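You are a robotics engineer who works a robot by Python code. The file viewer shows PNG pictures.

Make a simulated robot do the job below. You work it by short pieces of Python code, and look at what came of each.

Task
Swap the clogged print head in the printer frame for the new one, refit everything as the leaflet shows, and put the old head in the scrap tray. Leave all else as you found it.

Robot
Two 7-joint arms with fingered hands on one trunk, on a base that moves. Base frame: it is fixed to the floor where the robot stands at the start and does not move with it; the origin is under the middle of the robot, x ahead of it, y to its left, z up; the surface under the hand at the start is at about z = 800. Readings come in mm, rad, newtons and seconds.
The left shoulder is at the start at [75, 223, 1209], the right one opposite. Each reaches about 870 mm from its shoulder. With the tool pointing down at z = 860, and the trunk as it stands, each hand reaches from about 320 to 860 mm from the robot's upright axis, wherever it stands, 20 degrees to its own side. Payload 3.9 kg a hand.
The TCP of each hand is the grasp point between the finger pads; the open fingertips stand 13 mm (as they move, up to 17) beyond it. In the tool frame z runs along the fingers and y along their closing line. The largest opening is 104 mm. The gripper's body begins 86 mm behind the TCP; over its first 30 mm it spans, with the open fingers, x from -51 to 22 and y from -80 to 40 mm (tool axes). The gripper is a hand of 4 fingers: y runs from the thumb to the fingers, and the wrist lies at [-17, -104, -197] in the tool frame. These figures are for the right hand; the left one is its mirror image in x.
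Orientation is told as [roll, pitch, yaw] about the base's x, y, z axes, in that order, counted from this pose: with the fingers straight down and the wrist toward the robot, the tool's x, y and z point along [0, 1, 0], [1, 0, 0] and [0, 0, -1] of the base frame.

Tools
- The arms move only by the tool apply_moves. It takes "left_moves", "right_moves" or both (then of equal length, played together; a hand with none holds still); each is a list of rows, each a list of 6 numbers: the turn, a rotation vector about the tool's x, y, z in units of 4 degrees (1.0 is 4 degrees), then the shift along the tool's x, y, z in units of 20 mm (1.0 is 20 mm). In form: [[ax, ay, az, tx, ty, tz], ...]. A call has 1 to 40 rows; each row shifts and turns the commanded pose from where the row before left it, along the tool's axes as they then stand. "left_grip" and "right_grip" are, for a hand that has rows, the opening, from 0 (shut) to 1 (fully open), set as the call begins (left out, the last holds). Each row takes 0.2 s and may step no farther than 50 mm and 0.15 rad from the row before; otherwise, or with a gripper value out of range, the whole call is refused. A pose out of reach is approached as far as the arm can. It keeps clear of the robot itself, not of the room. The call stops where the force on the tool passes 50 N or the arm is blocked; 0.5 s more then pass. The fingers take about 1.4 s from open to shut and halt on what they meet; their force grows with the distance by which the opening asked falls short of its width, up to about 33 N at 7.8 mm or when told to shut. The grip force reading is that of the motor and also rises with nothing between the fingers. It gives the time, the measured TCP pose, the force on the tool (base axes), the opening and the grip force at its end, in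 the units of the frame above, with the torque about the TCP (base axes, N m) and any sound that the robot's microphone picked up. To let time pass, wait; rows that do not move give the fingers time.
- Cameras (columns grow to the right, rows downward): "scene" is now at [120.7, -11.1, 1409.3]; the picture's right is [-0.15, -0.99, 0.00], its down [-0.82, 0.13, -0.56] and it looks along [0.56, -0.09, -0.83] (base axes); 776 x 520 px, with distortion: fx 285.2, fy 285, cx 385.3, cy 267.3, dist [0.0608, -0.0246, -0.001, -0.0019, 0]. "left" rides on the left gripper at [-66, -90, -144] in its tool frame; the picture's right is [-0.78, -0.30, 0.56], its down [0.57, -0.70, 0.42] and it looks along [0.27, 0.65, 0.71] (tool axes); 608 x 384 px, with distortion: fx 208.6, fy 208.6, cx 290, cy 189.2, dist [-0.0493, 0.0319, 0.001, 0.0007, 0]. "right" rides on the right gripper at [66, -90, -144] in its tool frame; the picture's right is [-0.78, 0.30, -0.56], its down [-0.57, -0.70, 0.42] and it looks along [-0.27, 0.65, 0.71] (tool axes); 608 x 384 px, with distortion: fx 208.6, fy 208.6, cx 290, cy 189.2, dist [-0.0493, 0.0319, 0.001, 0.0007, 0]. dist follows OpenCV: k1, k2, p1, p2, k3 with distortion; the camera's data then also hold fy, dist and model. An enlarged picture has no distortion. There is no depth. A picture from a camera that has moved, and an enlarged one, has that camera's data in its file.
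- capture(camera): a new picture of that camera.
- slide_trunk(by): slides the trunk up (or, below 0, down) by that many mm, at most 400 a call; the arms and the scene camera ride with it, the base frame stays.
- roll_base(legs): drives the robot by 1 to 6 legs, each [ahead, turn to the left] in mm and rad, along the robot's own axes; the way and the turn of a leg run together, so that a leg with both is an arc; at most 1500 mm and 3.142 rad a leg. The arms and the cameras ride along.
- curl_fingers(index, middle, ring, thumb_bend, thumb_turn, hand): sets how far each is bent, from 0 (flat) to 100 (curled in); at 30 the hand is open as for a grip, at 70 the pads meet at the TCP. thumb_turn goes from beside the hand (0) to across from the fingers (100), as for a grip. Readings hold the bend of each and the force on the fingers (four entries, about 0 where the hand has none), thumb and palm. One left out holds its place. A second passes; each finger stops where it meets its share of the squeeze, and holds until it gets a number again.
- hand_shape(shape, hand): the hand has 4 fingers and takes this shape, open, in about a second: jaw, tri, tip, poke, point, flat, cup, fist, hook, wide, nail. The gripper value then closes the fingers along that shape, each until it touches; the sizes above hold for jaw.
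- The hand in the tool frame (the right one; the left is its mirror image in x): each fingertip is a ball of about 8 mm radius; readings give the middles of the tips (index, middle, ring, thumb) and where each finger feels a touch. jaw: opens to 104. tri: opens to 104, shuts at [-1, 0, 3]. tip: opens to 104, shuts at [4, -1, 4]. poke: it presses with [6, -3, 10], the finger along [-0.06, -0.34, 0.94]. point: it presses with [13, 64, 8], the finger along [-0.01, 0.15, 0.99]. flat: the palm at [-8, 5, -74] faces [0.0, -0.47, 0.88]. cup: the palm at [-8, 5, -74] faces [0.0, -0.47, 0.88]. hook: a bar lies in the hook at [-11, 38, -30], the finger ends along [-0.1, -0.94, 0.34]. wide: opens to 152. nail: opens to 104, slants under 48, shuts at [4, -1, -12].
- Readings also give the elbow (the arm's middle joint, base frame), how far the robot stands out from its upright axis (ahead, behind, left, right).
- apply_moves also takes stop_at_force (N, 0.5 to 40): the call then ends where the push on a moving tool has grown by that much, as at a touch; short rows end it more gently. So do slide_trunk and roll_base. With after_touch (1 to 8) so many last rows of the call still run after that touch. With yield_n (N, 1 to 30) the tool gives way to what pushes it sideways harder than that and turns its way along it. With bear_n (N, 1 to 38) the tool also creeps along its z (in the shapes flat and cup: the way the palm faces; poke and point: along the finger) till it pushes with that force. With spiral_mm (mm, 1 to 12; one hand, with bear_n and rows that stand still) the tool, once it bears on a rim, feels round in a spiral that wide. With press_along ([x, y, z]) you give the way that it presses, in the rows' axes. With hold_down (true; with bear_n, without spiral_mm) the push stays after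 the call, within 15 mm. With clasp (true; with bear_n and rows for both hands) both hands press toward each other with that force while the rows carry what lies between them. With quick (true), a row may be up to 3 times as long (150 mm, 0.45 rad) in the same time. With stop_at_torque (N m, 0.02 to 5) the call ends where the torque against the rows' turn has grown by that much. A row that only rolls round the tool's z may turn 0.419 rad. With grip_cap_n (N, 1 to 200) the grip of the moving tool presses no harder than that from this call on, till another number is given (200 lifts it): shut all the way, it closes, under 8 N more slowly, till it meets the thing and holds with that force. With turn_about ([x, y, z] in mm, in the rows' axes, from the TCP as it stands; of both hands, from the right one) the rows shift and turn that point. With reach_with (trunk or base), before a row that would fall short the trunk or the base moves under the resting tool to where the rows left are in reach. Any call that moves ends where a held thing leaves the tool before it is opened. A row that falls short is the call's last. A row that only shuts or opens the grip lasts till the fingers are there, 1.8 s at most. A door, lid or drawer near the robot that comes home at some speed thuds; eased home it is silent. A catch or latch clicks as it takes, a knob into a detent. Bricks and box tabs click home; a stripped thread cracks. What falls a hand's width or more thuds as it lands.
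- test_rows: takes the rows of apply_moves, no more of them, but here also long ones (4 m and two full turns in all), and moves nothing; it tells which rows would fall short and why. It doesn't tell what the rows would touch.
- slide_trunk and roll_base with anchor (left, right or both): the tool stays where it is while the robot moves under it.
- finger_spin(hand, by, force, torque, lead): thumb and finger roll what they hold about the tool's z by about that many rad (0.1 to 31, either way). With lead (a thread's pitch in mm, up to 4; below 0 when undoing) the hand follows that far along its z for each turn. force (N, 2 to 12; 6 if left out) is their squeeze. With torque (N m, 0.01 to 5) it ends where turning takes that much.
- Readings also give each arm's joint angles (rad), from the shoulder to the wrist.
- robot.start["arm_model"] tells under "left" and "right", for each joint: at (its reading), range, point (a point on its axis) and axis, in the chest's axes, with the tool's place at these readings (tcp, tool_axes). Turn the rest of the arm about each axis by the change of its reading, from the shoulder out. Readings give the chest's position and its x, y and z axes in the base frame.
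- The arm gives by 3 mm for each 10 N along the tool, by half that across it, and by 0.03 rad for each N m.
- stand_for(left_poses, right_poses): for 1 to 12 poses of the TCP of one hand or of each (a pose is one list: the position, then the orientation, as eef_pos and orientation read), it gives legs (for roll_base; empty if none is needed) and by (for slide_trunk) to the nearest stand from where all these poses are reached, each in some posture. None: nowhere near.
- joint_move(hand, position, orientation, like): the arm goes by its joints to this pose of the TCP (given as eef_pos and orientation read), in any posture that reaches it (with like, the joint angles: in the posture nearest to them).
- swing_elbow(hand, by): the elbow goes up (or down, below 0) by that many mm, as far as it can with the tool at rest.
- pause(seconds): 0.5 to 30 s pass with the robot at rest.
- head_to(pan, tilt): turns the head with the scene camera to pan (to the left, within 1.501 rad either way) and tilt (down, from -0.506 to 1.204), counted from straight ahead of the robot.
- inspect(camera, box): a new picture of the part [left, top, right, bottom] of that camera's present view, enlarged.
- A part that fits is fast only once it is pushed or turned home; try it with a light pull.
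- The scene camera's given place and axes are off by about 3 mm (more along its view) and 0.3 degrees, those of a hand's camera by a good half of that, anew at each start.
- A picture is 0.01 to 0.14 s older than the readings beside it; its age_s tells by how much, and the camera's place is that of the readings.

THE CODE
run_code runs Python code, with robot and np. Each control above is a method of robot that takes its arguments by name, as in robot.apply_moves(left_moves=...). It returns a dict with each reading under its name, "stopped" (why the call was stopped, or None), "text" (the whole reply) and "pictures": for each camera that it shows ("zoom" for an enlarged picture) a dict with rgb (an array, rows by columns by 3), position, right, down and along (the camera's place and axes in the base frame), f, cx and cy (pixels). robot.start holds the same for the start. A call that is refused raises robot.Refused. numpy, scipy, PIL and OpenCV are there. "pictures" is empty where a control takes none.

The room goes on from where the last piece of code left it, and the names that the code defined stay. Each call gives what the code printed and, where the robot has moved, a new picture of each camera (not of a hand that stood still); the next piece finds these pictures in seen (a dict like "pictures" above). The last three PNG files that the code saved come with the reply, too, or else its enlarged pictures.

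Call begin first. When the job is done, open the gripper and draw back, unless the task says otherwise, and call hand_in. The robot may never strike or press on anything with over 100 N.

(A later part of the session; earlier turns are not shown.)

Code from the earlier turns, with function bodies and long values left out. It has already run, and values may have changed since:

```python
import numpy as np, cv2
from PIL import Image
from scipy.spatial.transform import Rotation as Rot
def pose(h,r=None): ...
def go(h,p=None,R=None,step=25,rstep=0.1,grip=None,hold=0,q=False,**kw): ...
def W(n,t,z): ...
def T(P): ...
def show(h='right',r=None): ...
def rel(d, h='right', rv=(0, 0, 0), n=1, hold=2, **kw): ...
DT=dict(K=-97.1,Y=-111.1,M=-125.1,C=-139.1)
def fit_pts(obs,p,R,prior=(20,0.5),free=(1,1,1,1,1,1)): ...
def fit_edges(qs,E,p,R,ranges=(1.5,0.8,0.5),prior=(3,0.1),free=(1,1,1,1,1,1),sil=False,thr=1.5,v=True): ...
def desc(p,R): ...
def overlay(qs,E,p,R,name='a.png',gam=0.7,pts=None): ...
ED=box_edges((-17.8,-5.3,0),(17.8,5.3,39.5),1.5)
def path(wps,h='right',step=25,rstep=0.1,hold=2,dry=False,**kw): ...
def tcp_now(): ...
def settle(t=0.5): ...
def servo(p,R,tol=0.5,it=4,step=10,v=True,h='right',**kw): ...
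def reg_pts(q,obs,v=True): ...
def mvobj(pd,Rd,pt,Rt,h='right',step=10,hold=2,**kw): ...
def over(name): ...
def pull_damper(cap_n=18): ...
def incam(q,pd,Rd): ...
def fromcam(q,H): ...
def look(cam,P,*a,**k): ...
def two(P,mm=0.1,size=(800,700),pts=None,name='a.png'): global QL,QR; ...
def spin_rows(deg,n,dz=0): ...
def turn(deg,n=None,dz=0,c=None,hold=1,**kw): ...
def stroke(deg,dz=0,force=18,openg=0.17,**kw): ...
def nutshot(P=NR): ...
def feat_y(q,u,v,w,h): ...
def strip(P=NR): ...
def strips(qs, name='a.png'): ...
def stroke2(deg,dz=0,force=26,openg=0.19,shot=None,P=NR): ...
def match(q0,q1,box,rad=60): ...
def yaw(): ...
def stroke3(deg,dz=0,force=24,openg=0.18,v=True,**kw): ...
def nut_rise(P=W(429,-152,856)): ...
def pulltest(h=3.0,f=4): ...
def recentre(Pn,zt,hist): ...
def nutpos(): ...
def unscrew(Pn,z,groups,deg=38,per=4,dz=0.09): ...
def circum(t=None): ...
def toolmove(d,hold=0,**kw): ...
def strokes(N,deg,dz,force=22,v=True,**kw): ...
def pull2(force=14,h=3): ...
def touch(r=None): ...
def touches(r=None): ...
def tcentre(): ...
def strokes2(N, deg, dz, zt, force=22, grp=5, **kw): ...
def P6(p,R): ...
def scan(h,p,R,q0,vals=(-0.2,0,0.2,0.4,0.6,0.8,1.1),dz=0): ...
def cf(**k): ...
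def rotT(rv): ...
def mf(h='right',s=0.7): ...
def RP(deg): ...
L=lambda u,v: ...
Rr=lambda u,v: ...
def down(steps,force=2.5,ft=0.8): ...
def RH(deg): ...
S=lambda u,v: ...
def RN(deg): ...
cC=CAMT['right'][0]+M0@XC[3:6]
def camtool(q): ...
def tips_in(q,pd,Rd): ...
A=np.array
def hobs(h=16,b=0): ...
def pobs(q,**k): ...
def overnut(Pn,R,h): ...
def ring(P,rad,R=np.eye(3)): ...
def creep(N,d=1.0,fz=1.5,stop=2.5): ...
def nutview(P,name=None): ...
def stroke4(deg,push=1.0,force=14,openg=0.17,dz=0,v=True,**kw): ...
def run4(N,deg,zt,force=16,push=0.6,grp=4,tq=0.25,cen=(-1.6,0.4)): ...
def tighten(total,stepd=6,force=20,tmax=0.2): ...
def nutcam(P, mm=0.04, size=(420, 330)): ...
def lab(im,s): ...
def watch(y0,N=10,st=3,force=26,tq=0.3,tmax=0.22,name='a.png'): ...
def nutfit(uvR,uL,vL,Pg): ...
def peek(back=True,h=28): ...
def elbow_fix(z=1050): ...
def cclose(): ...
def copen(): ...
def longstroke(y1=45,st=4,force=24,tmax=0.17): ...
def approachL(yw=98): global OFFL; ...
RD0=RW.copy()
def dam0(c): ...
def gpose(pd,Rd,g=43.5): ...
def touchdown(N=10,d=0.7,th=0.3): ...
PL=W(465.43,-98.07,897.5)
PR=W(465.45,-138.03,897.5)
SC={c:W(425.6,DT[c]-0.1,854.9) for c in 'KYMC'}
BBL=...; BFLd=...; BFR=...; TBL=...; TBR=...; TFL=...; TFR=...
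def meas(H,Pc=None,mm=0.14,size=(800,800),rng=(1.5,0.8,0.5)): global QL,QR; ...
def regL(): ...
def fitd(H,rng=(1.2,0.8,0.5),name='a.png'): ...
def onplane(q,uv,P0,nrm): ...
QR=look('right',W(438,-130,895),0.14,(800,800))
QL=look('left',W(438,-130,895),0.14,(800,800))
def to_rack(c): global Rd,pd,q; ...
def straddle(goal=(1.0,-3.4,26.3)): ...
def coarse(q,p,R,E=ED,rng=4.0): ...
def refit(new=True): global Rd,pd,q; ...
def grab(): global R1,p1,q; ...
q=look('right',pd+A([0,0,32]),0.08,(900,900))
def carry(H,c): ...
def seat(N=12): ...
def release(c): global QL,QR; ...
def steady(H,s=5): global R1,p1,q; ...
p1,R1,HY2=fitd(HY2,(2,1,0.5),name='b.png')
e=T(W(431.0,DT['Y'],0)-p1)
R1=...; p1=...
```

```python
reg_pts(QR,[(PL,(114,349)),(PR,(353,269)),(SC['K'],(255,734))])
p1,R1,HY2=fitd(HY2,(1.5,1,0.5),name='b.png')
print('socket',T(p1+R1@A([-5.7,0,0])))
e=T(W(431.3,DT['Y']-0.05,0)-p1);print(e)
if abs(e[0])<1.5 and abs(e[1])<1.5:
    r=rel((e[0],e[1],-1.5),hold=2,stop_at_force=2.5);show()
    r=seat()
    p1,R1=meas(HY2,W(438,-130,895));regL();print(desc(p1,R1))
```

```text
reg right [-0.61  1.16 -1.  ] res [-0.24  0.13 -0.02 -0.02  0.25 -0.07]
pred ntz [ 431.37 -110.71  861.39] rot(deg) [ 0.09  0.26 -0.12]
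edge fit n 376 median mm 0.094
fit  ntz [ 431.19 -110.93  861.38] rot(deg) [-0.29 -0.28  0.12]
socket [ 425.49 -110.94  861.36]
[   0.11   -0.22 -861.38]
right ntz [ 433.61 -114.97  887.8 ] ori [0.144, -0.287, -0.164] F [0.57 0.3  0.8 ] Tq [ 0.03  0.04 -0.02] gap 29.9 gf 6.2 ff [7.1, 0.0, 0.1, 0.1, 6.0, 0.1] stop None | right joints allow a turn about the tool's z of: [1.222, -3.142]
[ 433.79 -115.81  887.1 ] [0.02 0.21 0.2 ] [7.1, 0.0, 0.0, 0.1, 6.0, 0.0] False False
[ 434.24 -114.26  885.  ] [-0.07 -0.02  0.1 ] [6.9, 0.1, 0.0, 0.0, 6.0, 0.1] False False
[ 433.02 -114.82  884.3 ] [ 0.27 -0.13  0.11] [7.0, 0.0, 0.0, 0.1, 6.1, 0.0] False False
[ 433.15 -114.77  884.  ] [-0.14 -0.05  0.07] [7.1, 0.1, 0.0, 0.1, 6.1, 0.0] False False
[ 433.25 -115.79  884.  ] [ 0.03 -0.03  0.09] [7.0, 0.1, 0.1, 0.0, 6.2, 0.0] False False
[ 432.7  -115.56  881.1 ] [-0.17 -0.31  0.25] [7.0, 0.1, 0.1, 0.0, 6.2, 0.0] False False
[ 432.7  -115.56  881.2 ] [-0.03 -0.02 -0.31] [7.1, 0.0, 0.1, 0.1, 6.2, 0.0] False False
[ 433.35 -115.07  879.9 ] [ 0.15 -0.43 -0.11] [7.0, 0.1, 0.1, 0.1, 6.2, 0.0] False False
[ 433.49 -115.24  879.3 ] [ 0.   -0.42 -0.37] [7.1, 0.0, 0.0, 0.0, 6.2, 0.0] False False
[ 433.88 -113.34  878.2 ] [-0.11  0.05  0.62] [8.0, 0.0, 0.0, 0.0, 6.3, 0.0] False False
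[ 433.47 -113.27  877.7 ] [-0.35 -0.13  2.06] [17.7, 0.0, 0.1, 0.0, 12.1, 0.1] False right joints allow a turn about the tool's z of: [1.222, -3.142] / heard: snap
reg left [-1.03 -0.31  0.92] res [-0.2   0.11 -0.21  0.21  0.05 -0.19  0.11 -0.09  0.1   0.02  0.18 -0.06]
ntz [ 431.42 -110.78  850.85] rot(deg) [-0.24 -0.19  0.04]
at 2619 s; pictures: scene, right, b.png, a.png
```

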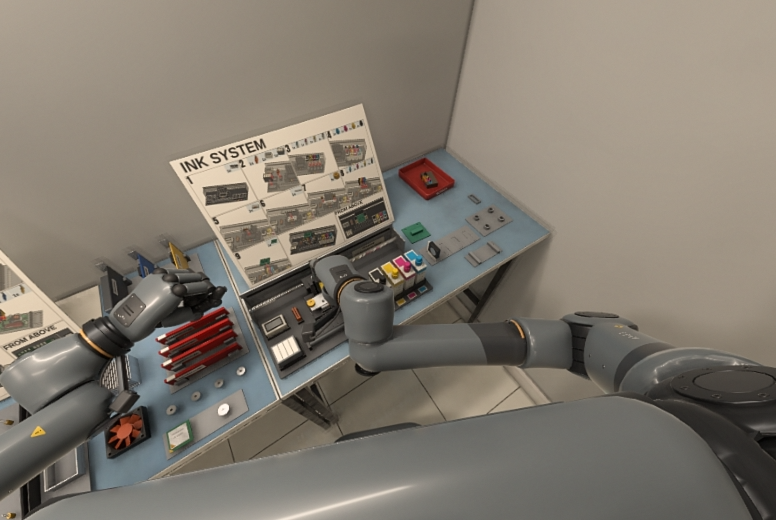

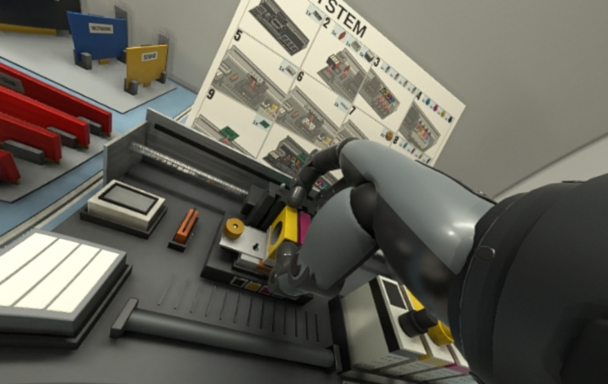

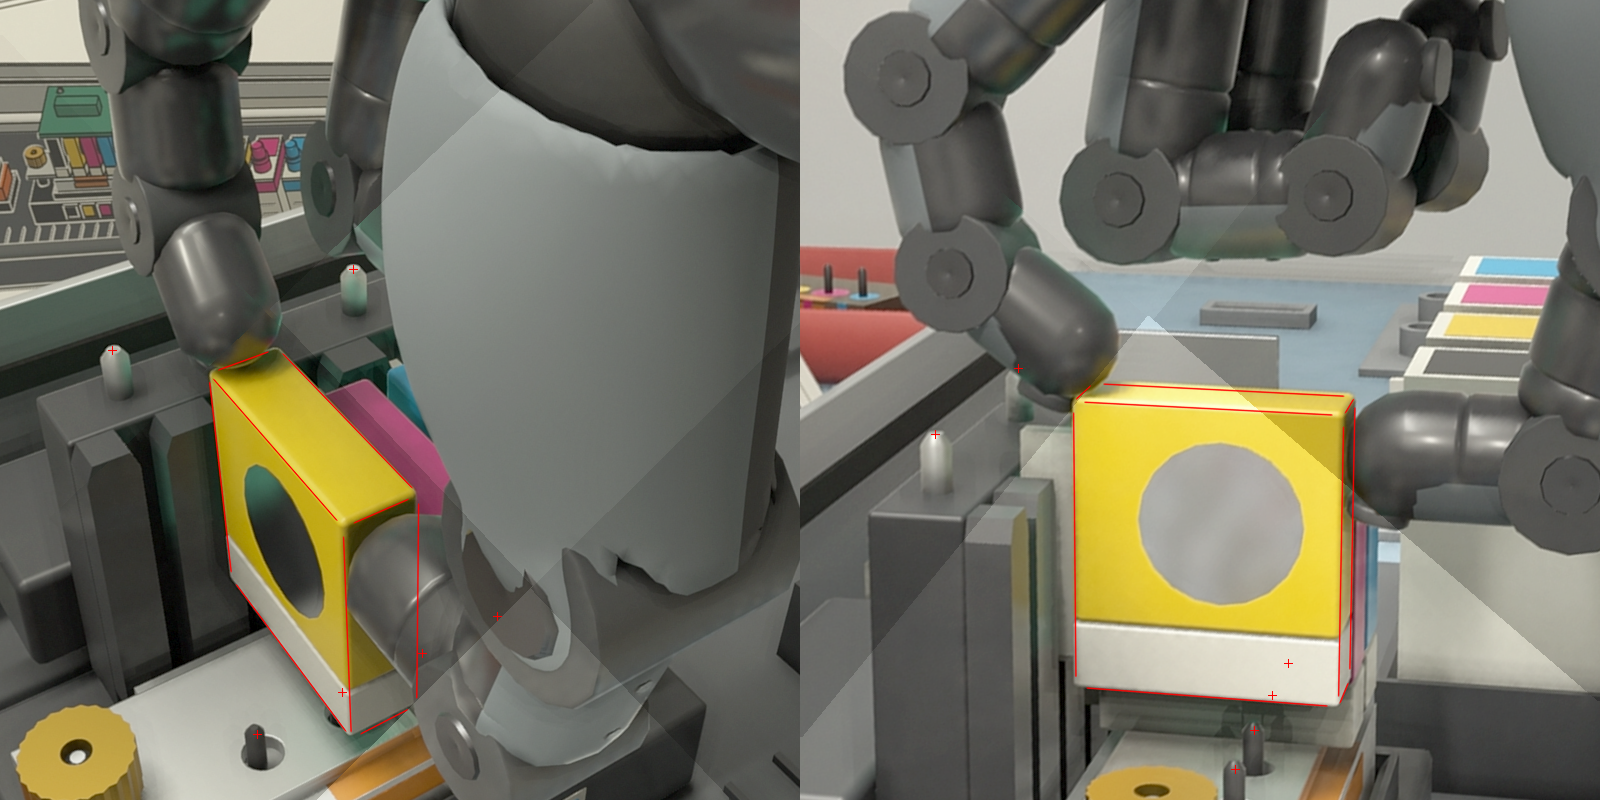

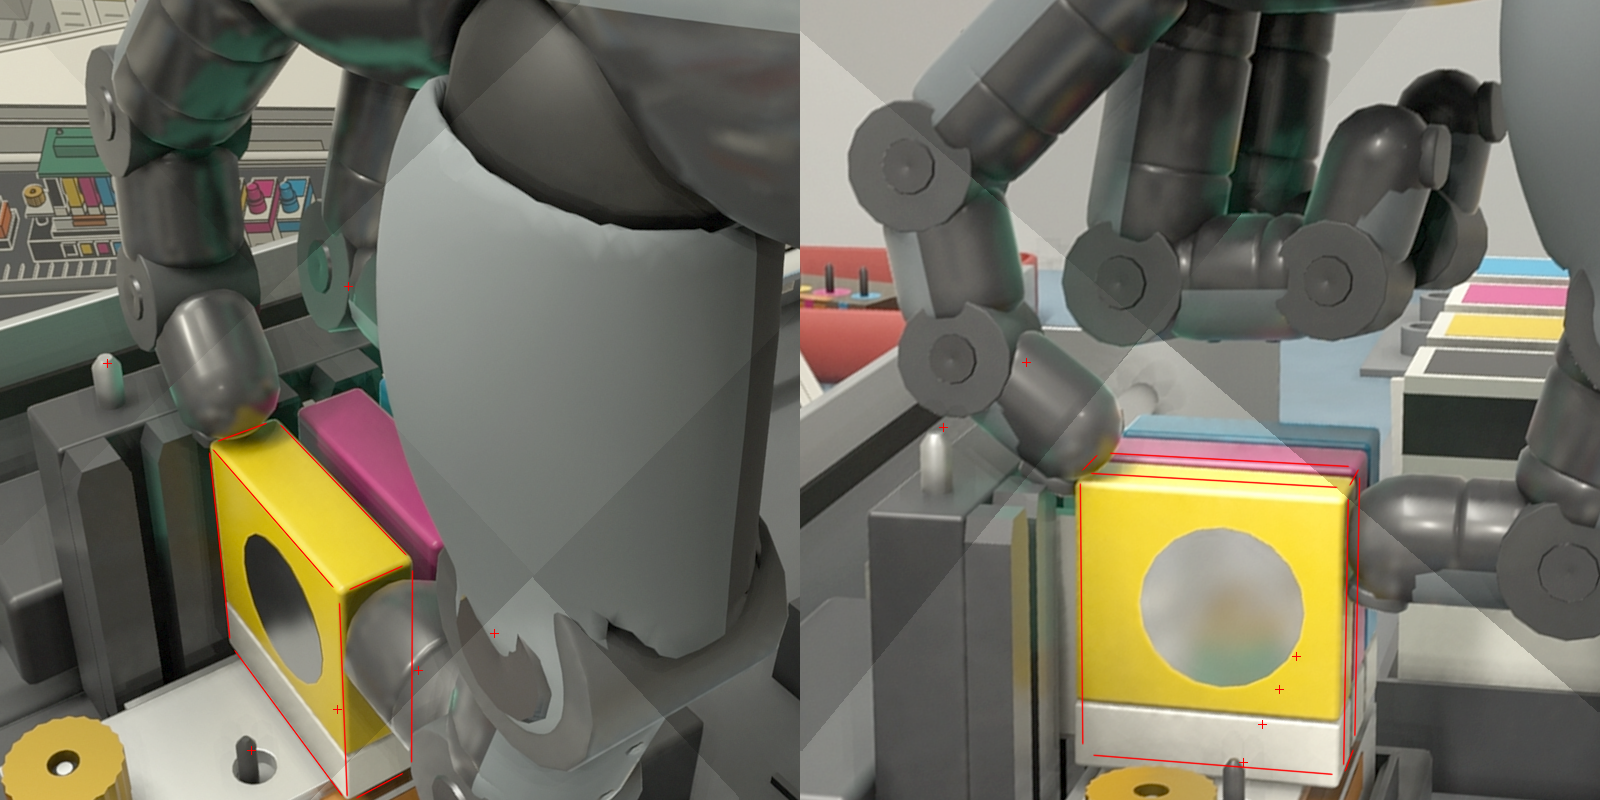

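```python
release('Y')
pg,Rr=gpose(dam0('K'),RD0)
print('cam at K grasp',T(pg+Rr@cC))
p,R=pose('right');up=p.copy();up[2]=950;pa=pg.copy();pa[2]=950
r=path([(up,R),(pa,Rr)],step=22,right_grip=0.43)
r=go('right',pg+A([0,0,34]),Rr,step=10,hold=2,q=True,stop_at_force=4);show()
pd,Rd=dam0('K')+W(0,0,0.8),RD0
x=refit()
```

```text
right ntz [ 433.91 -114.77  878.4 ] ori [0.144, -0.288, -0.164] F [0.99 0.77 2.2 ] Tq [ 0.05 -0.03 -0.02] gap 40.9 gf 0.1 ff [1.9, 0.1, 0.1, 0.1, 0.0, 0.0] stop None | right joints allow a turn about the tool's z of: [1.222, -3.142]
[[10.0, 24.4, -3.4], None, None, None]
right ntz [ 434.02 -115.04  885.9 ] ori [0.145, -0.285, -0.165] F [-0.58 -0.08  0.7 ] Tq [ 0.    0.   -0.02] gap 39.6 gf 0.1 ff [0.1, 0.0, 0.0, 0.0, 0.1, 0.0] stop None | right joints allow a turn about the tool's z of: [1.222, -3.142]
[None, None, None, None]
right ntz [ 433.21 -114.14  930.2 ] ori [0.145, -0.285, -0.165] F [ 0.49  0.12 -0.4 ] Tq [-0.01  0.01  0.01] gap 39.6 gf 0.0 ff [0.0, 0.0, 0.0, 0.0, 0.1, 0.0] stop None | right joints allow a turn about the tool's z of: [1.047, -1.396]
reg left [-1.04 -0.32  0.91] res [-0.2   0.1  -0.22  0.21  0.06 -0.19  0.11 -0.09  0.1   0.02  0.17 -0.06]
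cam at K grasp [ 293.01 -331.92  935.2 ]
right ntz [ 418.82 -410.9   950.5 ] ori [0.059, -0.366, -0.16] F [ 0.62  0.17 -0.2 ] Tq [ 0.01 -0.   -0.01] gap 43.1 gf 0.0 ff [0.0, 0.0, 0.0, 0.0, 0.0, 0.0] stop None | right joints allow a turn about the tool's z of: [1.571, -0.524]
right ntz [ 420.09 -411.24  863.5 ] ori [0.052, -0.361, -0.155] F [ 0.06 -1.12 -0.3 ] Tq [0.01 0.02 0.02] gap 43.1 gf 0.1 ff [0.0, 0.0, 0.0, 0.0, 0.0, 0.0] stop None | right joints allow a turn about the tool's z of: [2.269, -5.585]
edge fit n 146 median mm 0.115
ntz [ 418.86 -405.1   804.19] rot(deg) [ 0.    0.   -0.98] tool in damper [ 2.44 -6.55 60.25]
at 2633 s; pictures: scene, right, b.png, a.png
```

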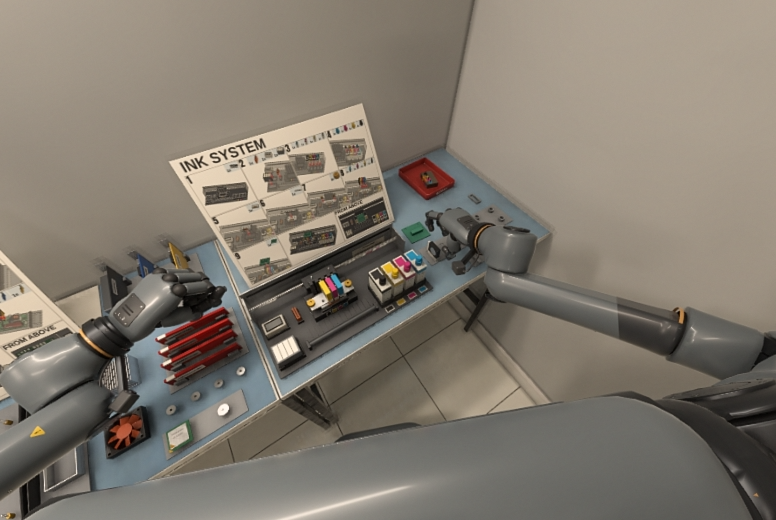

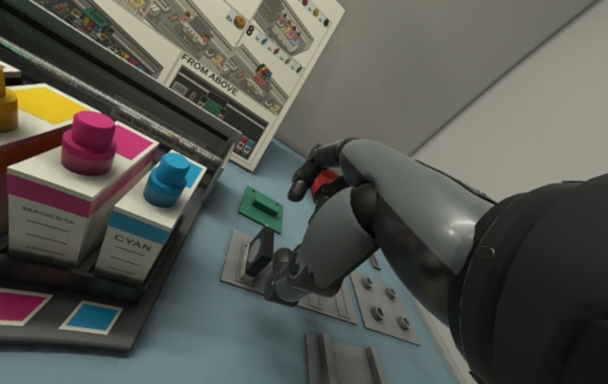

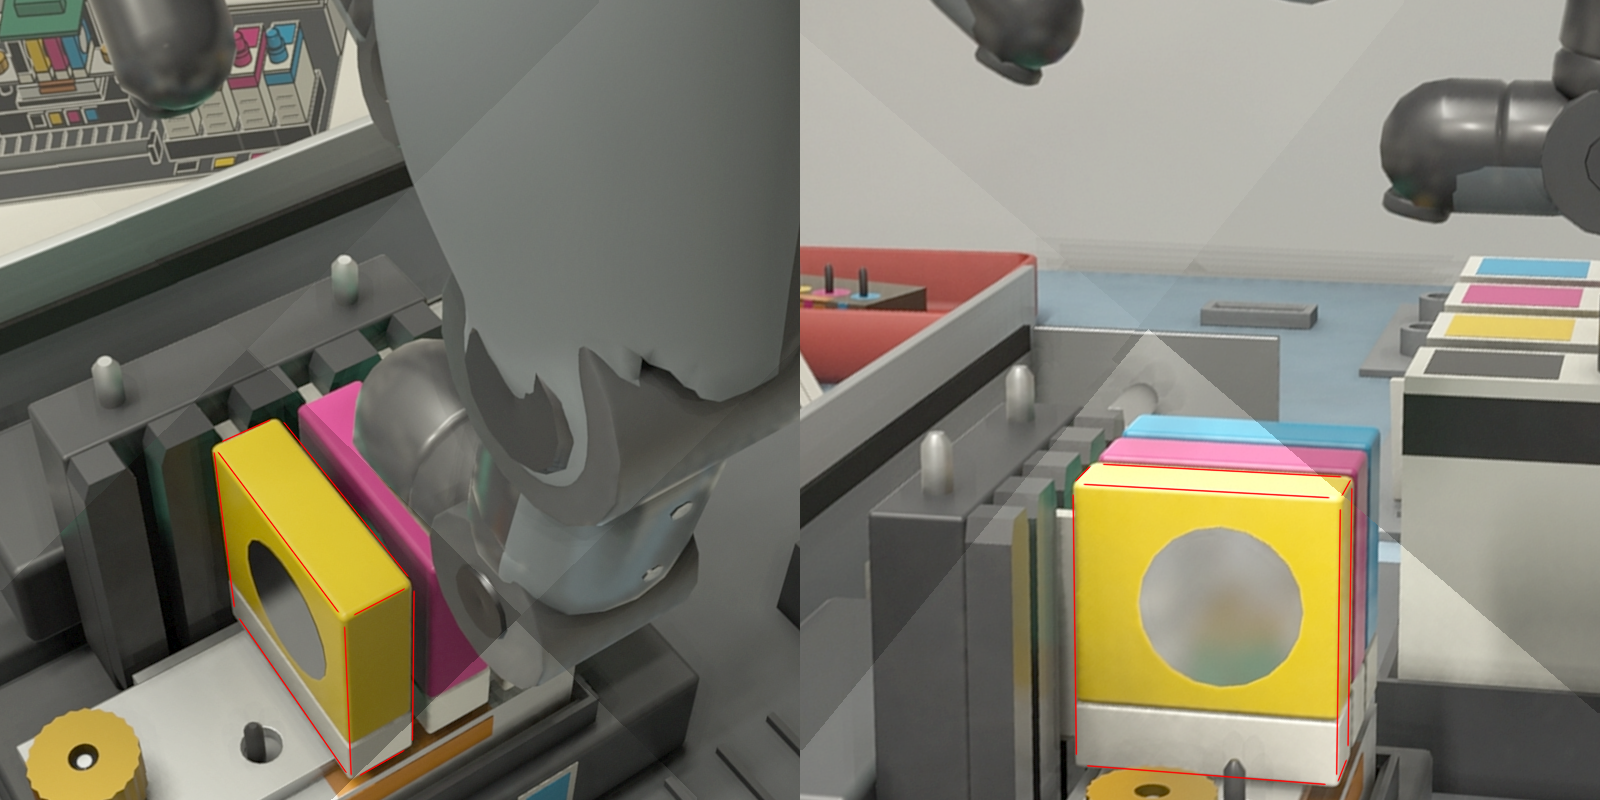

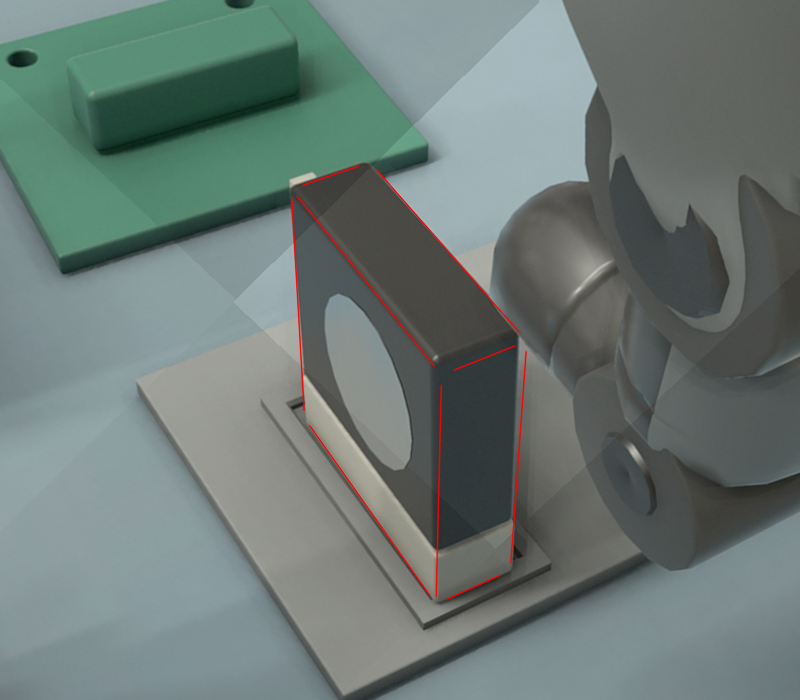

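```python
obs=[(q,TFL,A([439,364])),(q,TBL,A([290,188])),(q,TFR,A([519,337])),(q,TBR,A([368,162])),(q,BFLd,A([437,603])),(q,BBL,A([306,424])),(q,BFR,A([513,574]))]
pk,Rk=fit_pts(obs,pd,Rd,prior=(2,0.2),free=(1,1,1,0,1,1));print(desc(pk,Rk))
pk,Rk=fit_edges([q],ED,pk,Rk,ranges=(0.6,0.4),free=(1,1,1,0,1,1),prior=(1,0.03));print(desc(pk,Rk))
overlay([q],ED,pk,Rk)
```

```text
pt rms mm 0.21
ntz [ 418.07 -405.01  804.36] rot(deg) [-0.02  1.94 -1.46]
edge fit n 168 median mm 0.067
ntz [ 417.97 -404.96  804.49] rot(deg) [-0.02  3.16 -2.2 ]
at 2633 s; pictures: a.png
```

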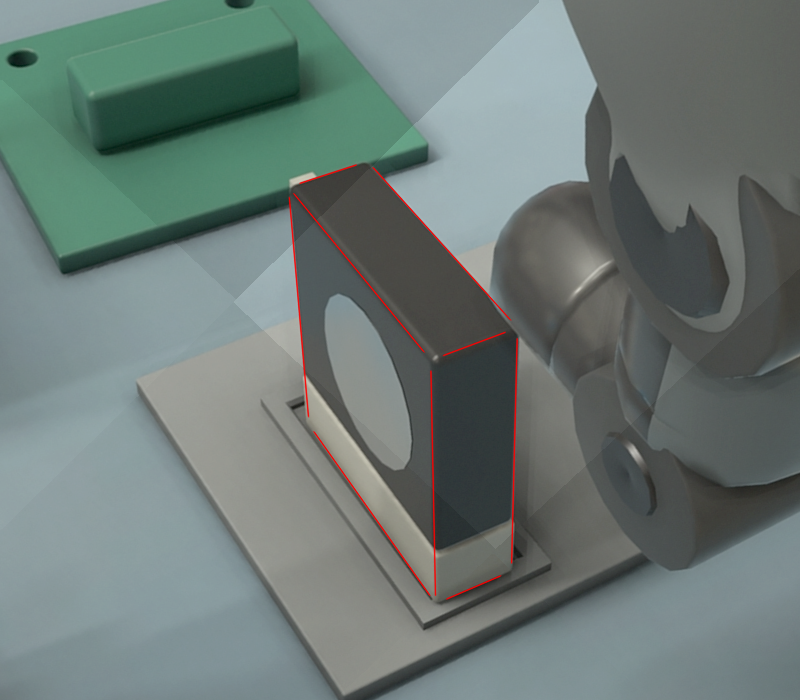

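```python
pd=pk;Rd=Rot.from_rotvec(W(0,np.radians(2.3),np.radians(-1.5))).as_matrix()@RD0
x=straddle((1.8,-4.0,25.8))
```

```text
edge fit n 196 median mm 0.075
ntz [ 418.46 -405.    804.33] rot(deg) [ 0.02  2.3  -2.33] tool in damper [ 0.58 -6.61 60.18]
right ntz [ 419.03 -408.92  833.7 ] ori [0.053, -0.327, -0.201] F [-0.47 -0.34  1.  ] Tq [0.01 0.02 0.04] gap 43.1 gf 0.1 ff [0.1, 0.0, 0.1, 0.1, 0.1, 0.1] stop None | right joints allow a turn about the tool's z of: [2.269, -5.76]
[None, None, None, None]
edge fit n 186 median mm 0.103
ntz [ 418.92 -405.05  804.88] rot(deg) [ 0.02  2.3  -2.32] tool in damper [ 1.43 -3.26 30.49]
right ntz [ 421.47 -409.33  830.4 ] ori [0.05, -0.329, -0.199] F [0.67 0.04 0.3 ] Tq [-0.02 -0.01  0.04] gap 43.1 gf 0.0 ff [0.0, 0.0, 0.0, 0.0, 0.0, 0.0] stop None | right joints allow a turn about the tool's z of: [2.269, -5.76]
[None, None, None, None]
edge fit n 186 median mm 0.119
ntz [ 417.94 -405.42  804.06] rot(deg) [ 0.02  2.3  -2.28] tool in damper [ 2.28 -4.91 26.64]
at 2636 s; pictures: scene, right, a.png
```

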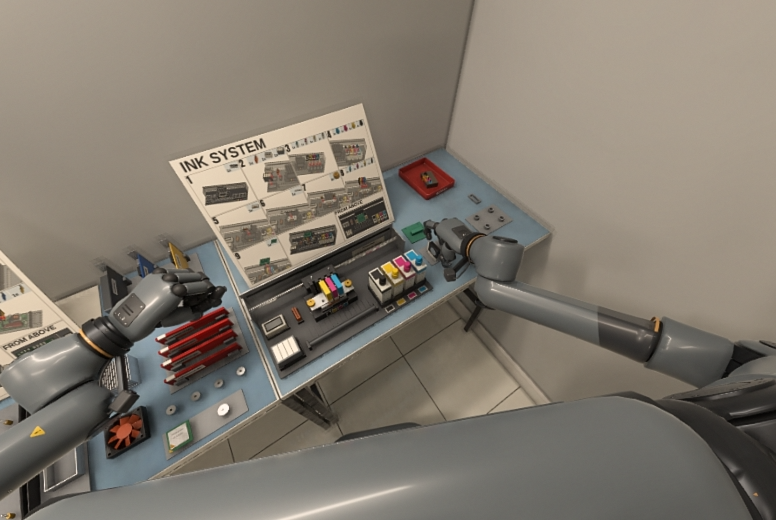

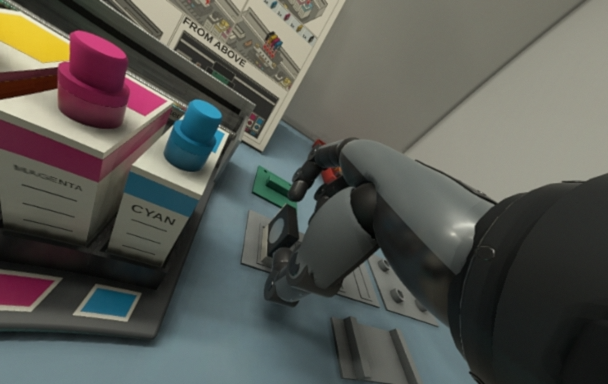

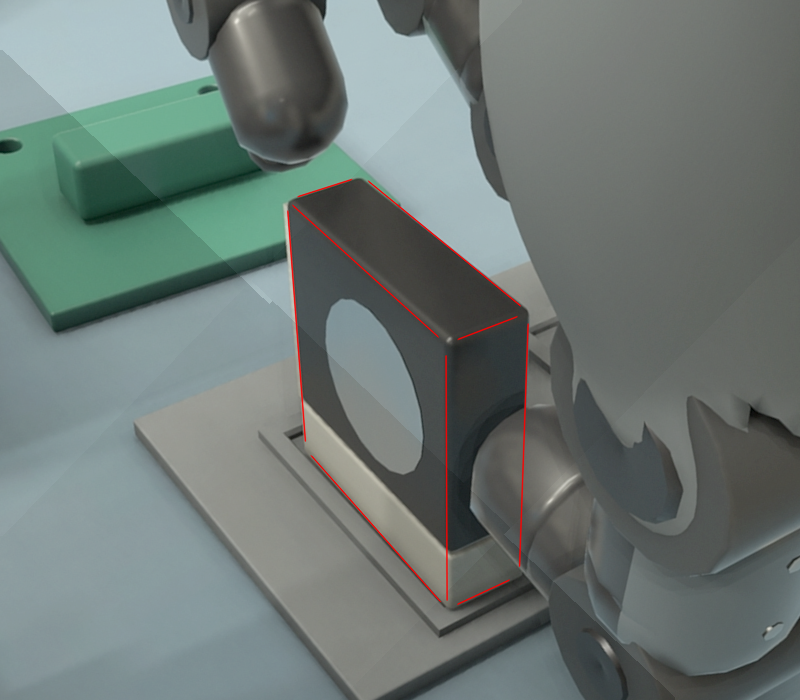

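```python
r=rel((-0.4,0.6,-1.3),hold=3);show()
x=refit();Image.open('a.png').save('b.png')
HK2=grab()
HK2=steady(HK2)
```

```text
right ntz [ 420.14 -407.11  828.  ] ori [0.05, -0.329, -0.201] F [-0.35  1.46 -0.4 ] Tq [-0.01 -0.02  0.  ] gap 43.1 gf 0.1 ff [0.0, 0.0, 0.1, 0.0, 0.1, 0.0] stop None | right joints allow a turn about the tool's z of: [2.269, -5.76]
edge fit n 191 median mm 0.1
ntz [ 417.65 -405.72  803.71] rot(deg) [ 0.02  2.3  -2.44] tool in damper [ 1.98 -4.02 25.11]
right ntz [ 420.19 -408.77  829.9 ] ori [0.053, -0.329, -0.2] F [-0.33 -0.51  2.4 ] Tq [ 0.01 -0.02 -0.02] gap 33.8 gf 5.4 ff [5.6, 0.0, 0.1, 0.0, 4.0, 0.0] stop None | right joints allow a turn about the tool's z of: [2.269, -5.76]
[[8.6, 18.7, -7.3], None, None, [5.3, -20.8, -5.2]]
right ntz [ 420.09 -408.73  829.9 ] ori [0.053, -0.329, -0.2] F [-0.41  0.07  2.  ] Tq [-0.01 -0.01 -0.02] gap 33.9 gf 5.9 ff [5.8, 0.0, 0.1, 0.0, 4.6, 0.0] stop None | right joints allow a turn about the tool's z of: [2.269, -5.76]
[[7.5, 18.8, -7.1], None, None, [5.4, -20.8, -4.6]]
right ntz [ 419.91 -408.65  830.1 ] ori [0.05, -0.329, -0.2] F [0.8  0.09 1.  ] Tq [-0.02 -0.01 -0.01] gap 33.5 gf 5.3 ff [4.5, 0.0, 0.0, 0.0, 3.8, 0.0] stop None | right joints allow a turn about the tool's z of: [2.269, -5.76]
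[[6.8, 18.9, -6.3], None, None, [3.4, -20.3, -4.9]]
right ntz [ 420.46 -408.89  832.  ] ori [0.05, -0.329, -0.198] F [-0.71  0.63  0.2 ] Tq [ 0.    0.01 -0.02] gap 30.9 gf 10.9 ff [8.2, 0.0, 0.0, 0.0, 7.4, 0.0] stop None | right joints allow a turn about the tool's z of: [2.269, -5.76]
[[5.4, 18.4, -5.3], None, None, [-0.4, -20.0, -4.8]]
right ntz [ 418.26 -408.69  834.4 ] ori [0.05, -0.329, -0.2] F [ 0.3  0.2 -0.1] Tq [ 0.01 -0.05  0.03] gap 30.7 gf 11.9 ff [10.2, 0.1, 0.0, 0.1, 9.4, 0.0] stop None | right joints allow a turn about the tool's z of: [2.269, -5.76]
[[5.3, 18.0, -5.2], None, None, [0.0, -19.8, -4.2]]
right ntz [ 420.16 -409.08  834.6 ] ori [0.052, -0.329, -0.2] F [ 0.66  0.26 -0.1 ] Tq [0.02 0.05 0.  ] gap 30.7 gf 12.1 ff [10.3, 0.0, 0.2, 0.0, 9.5, 0.1] stop None | right joints allow a turn about the tool's z of: [2.269, -5.76]
[[5.6, 17.8, -5.2], None, None, [-0.1, -20.4, -4.1]]
right ntz [ 419.23 -408.46  837.8 ] ori [0.051, -0.328, -0.199] F [ 0.2   0.46 -0.3 ] Tq [ 0.04 -0.02  0.02] gap 30.7 gf 12.1 ff [10.4, 0.1, 0.0, 0.0, 9.5, 0.0] stop None | right joints allow a turn about the tool's z of: [2.269, -5.76]
[[4.7, 17.9, -5.5], None, None, [-0.5, -19.8, -4.3]]
edge fit n 153 median mm 0.135
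ntz [ 416.23 -405.66  808.59] rot(deg) [ 0.24  3.04 -4.31] tool in damper [ 3.91 -3.21 28.5 ]
right ntz [ 419.14 -408.42  837.7 ] ori [0.051, -0.328, -0.2] F [0.3 0.2 0.3] Tq [-0.01 -0.01  0.  ] gap 30.4 gf 12.3 ff [10.5, 0.2, 0.0, 0.1, 9.7, 0.0] stop None | 
[[5.1, 17.7, -4.9], None, None, [-3.0, -20.0, -3.8]] [[  8.7  21.8 -11.2]
 [  1.4 -25.9 -12.2]]
edge fit n 158 median mm 0.033
ntz [ 419.64 -407.33  808.16] rot(deg) [-3.05 -0.3  -4.11] tool in damper [ 1.98 -3.33 28.4 ]
balls [[ 19.88   1.64  46.61]
 [-26.13   0.88  32.05]]
at 2648 s; pictures: scene, right, b.png, a.png
```

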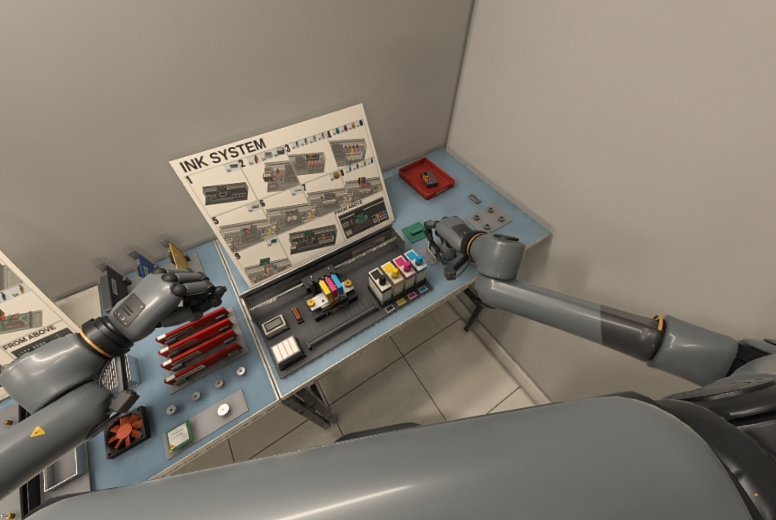

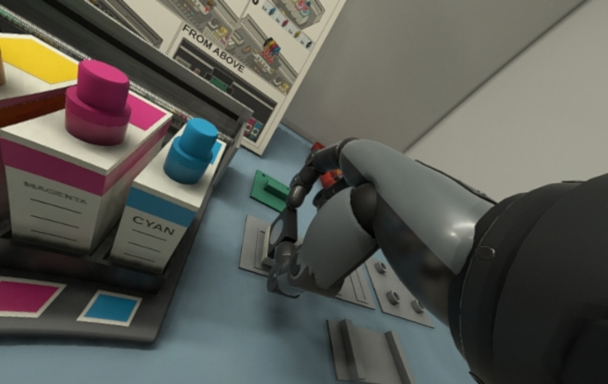

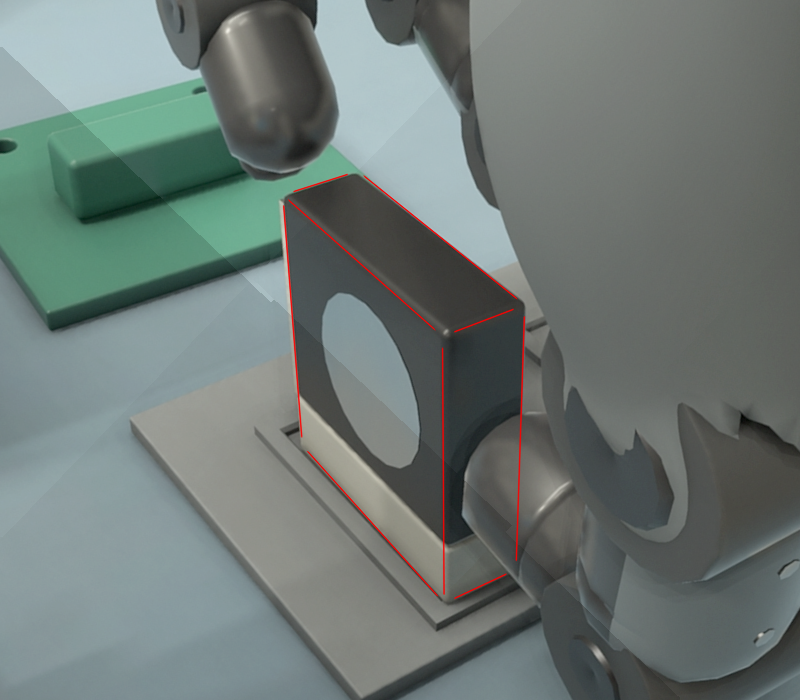

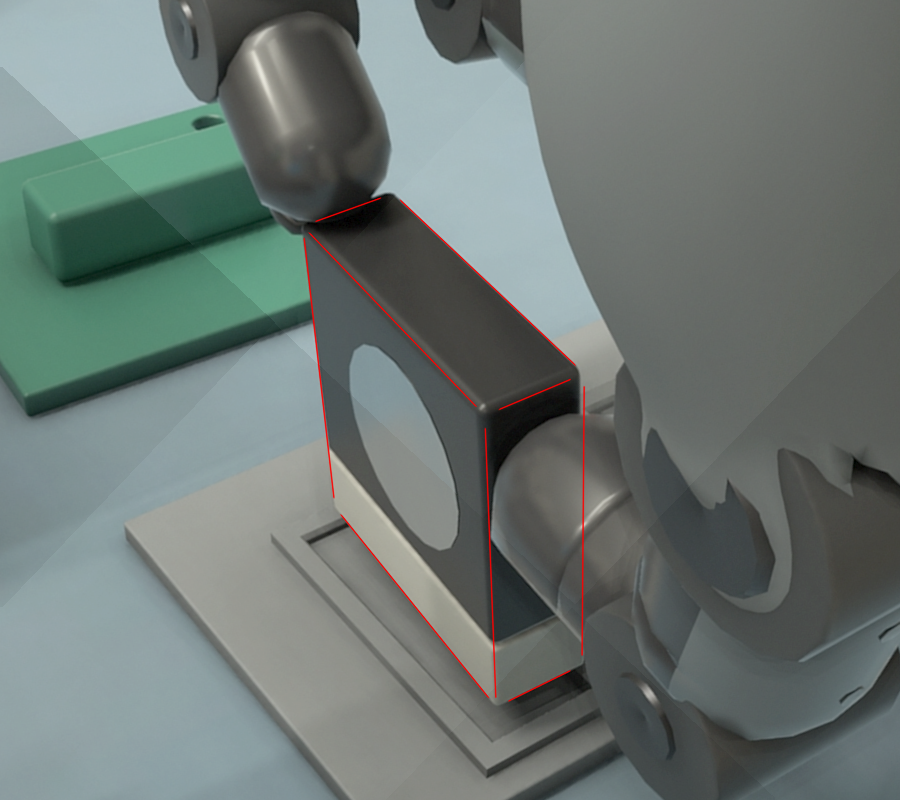

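```python
p1,R1=carry(HK2,'K');regL();print(desc(p1,R1))
```

```text
right ntz [ 421.15 -409.3   958.6 ] ori [0.051, -0.328, -0.2] F [ 0.1  -0.26 -0.7 ] Tq [-0.01  0.04 -0.02] gap 30.4 gf 12.4 ff [11.2, 0.0, 0.0, 0.0, 9.6, 0.0] stop None | right joints allow a turn about the tool's z of: [1.396, -0.524]
[[5.2, 17.7, -5.2], None, None, [-2.8, -18.7, -3.8]]
right ntz [ 429.93 -100.61  958.9 ] ori [0.104, -0.316, -0.143] F [-0.13 -0.05  0.1 ] Tq [ 0.04  0.02 -0.01] gap 30.4 gf 11.7 ff [10.9, 0.0, 0.0, 0.0, 9.5, 0.0] stop None | right joints allow a turn about the tool's z of: [0.873, -5.061]
[[6.0, 18.6, -4.5], None, None, [-2.7, -19.3, -4.0]]
right ntz [ 430.17 -101.05  926.2 ] ori [0.104, -0.316, -0.143] F [-0.12 -0.28 -0.2 ] Tq [0.01 0.02 0.  ] gap 29.1 gf 12.5 ff [10.5, 0.0, 0.0, 0.0, 9.8, 0.0] stop None | right joints allow a turn about the tool's z of: [1.047, -1.571]
reg left [-1.04 -0.33  0.91] res [-0.19  0.11 -0.24  0.21  0.07 -0.2   0.12 -0.09  0.09  0.02  0.17 -0.06]
ntz [429.72 -98.67 900.19] rot(deg) [-0.02 -0.08  0.13]
at 2658 s; pictures: scene, right, a.png
```

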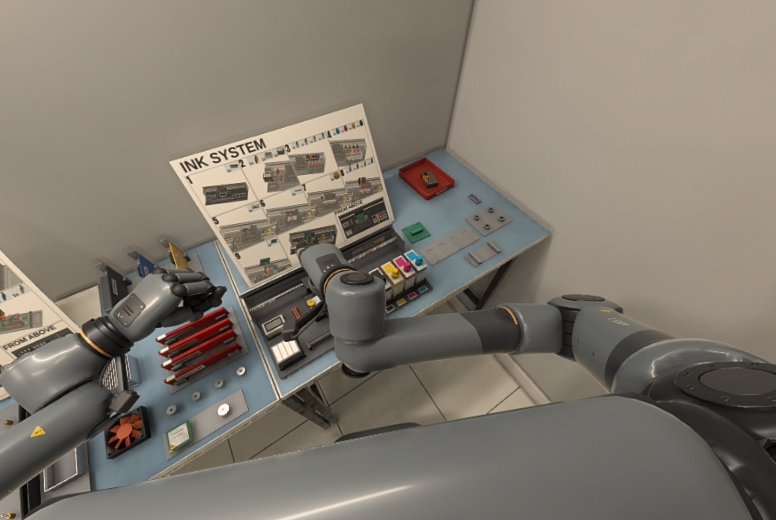

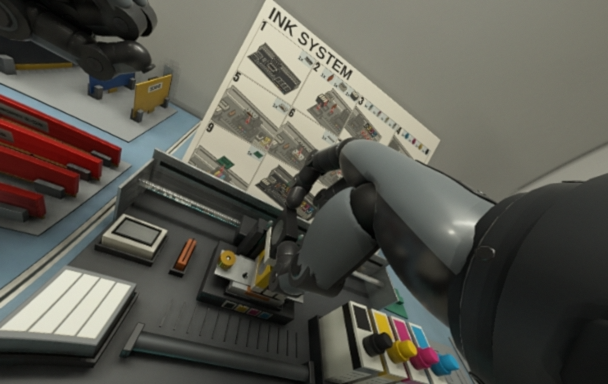

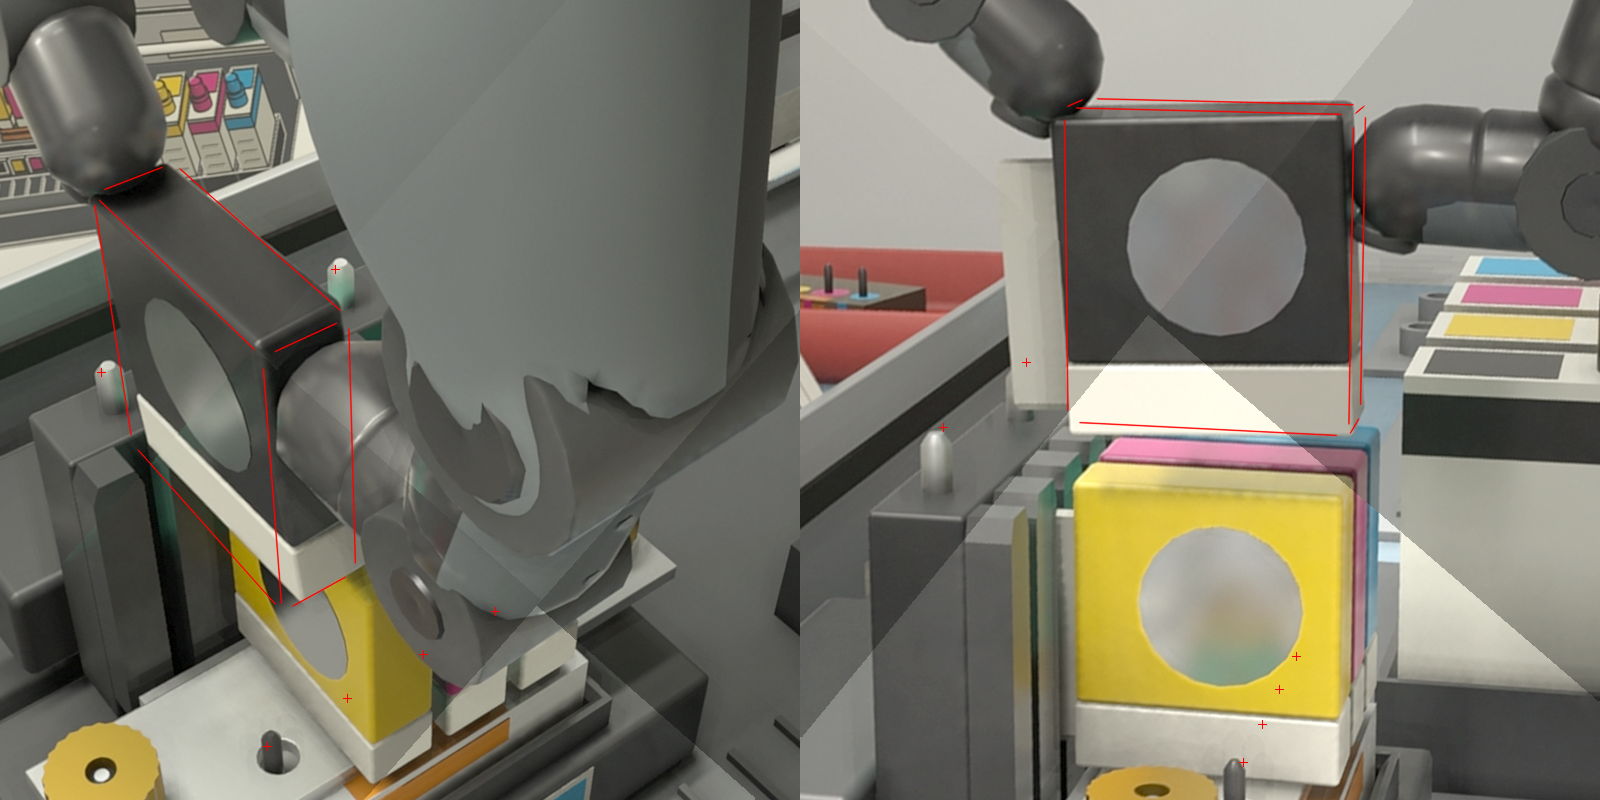

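```python
reg_pts(QR,[(PL,(107,365)),(PR,(340,263)),(SC['K'],(272,739))])
obs=[(QR,TFL,A([260,347])),(QR,TBL,A([92,201])),(QR,TFR,A([340,305])),(QR,BFLd,A([304,603])),(QR,BBL,A([148,443])),
(QL,TBL,A([251,123])),(QL,TFL,A([541,117])),(QL,BFLd,A([552,435])),(QL,BBL,A([271,434])),(QL,TFR,A([553,101]))]
p1,R1=fit_pts(obs,p1,R1);print(desc(p1,R1))
pt_,Rt_=camtool(QR);HK2=(Rt_.T@(p1-pt_),Rt_.T@R1)
p1,R1,HK2=fitd(HK2,(0.8,0.5),name='b.png')
r=mvobj(p1,R1,W(430.7,DT['K'],893),RD0,step=3,hold=3,stop_at_force=2.5);show()
p1,R1=meas(HK2,W(438,-130,895));regL();print(desc(p1,R1))
```

```text
reg right [-0.17  1.04 -0.56] res [-0.08  0.07 -0.01 -0.03  0.07 -0.03]
pt rms mm 0.23
ntz [428.33 -99.63 900.49] rot(deg) [-3.43  2.22  0.81]
pred ntz [428.33 -99.63 900.49] rot(deg) [-3.43  2.22  0.81]
edge fit n 377 median mm 0.121
fit  ntz [428.24 -99.49 900.52] rot(deg) [-3.7   2.36  0.53]
right ntz [ 432.42 -100.39  920.  ] ori [0.182, -0.345, -0.18] F [-0.34 -0.29 -0.2 ] Tq [-0.01  0.    0.01] gap 29.1 gf 11.7 ff [11.5, 0.0, 0.1, 0.0, 10.1, 0.0] stop None | right joints allow a turn about the tool's z of: [1.047, -2.967]
reg left [-1.04 -0.32  0.91] res [-0.19  0.11 -0.23  0.21  0.07 -0.19  0.12 -0.09  0.09  0.01  0.17 -0.07]
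ntz [430.99 -96.23 892.3 ] rot(deg) [ 0.09  0.12 -0.32]
at 2660 s; pictures: scene, right, b.png, a.png
```

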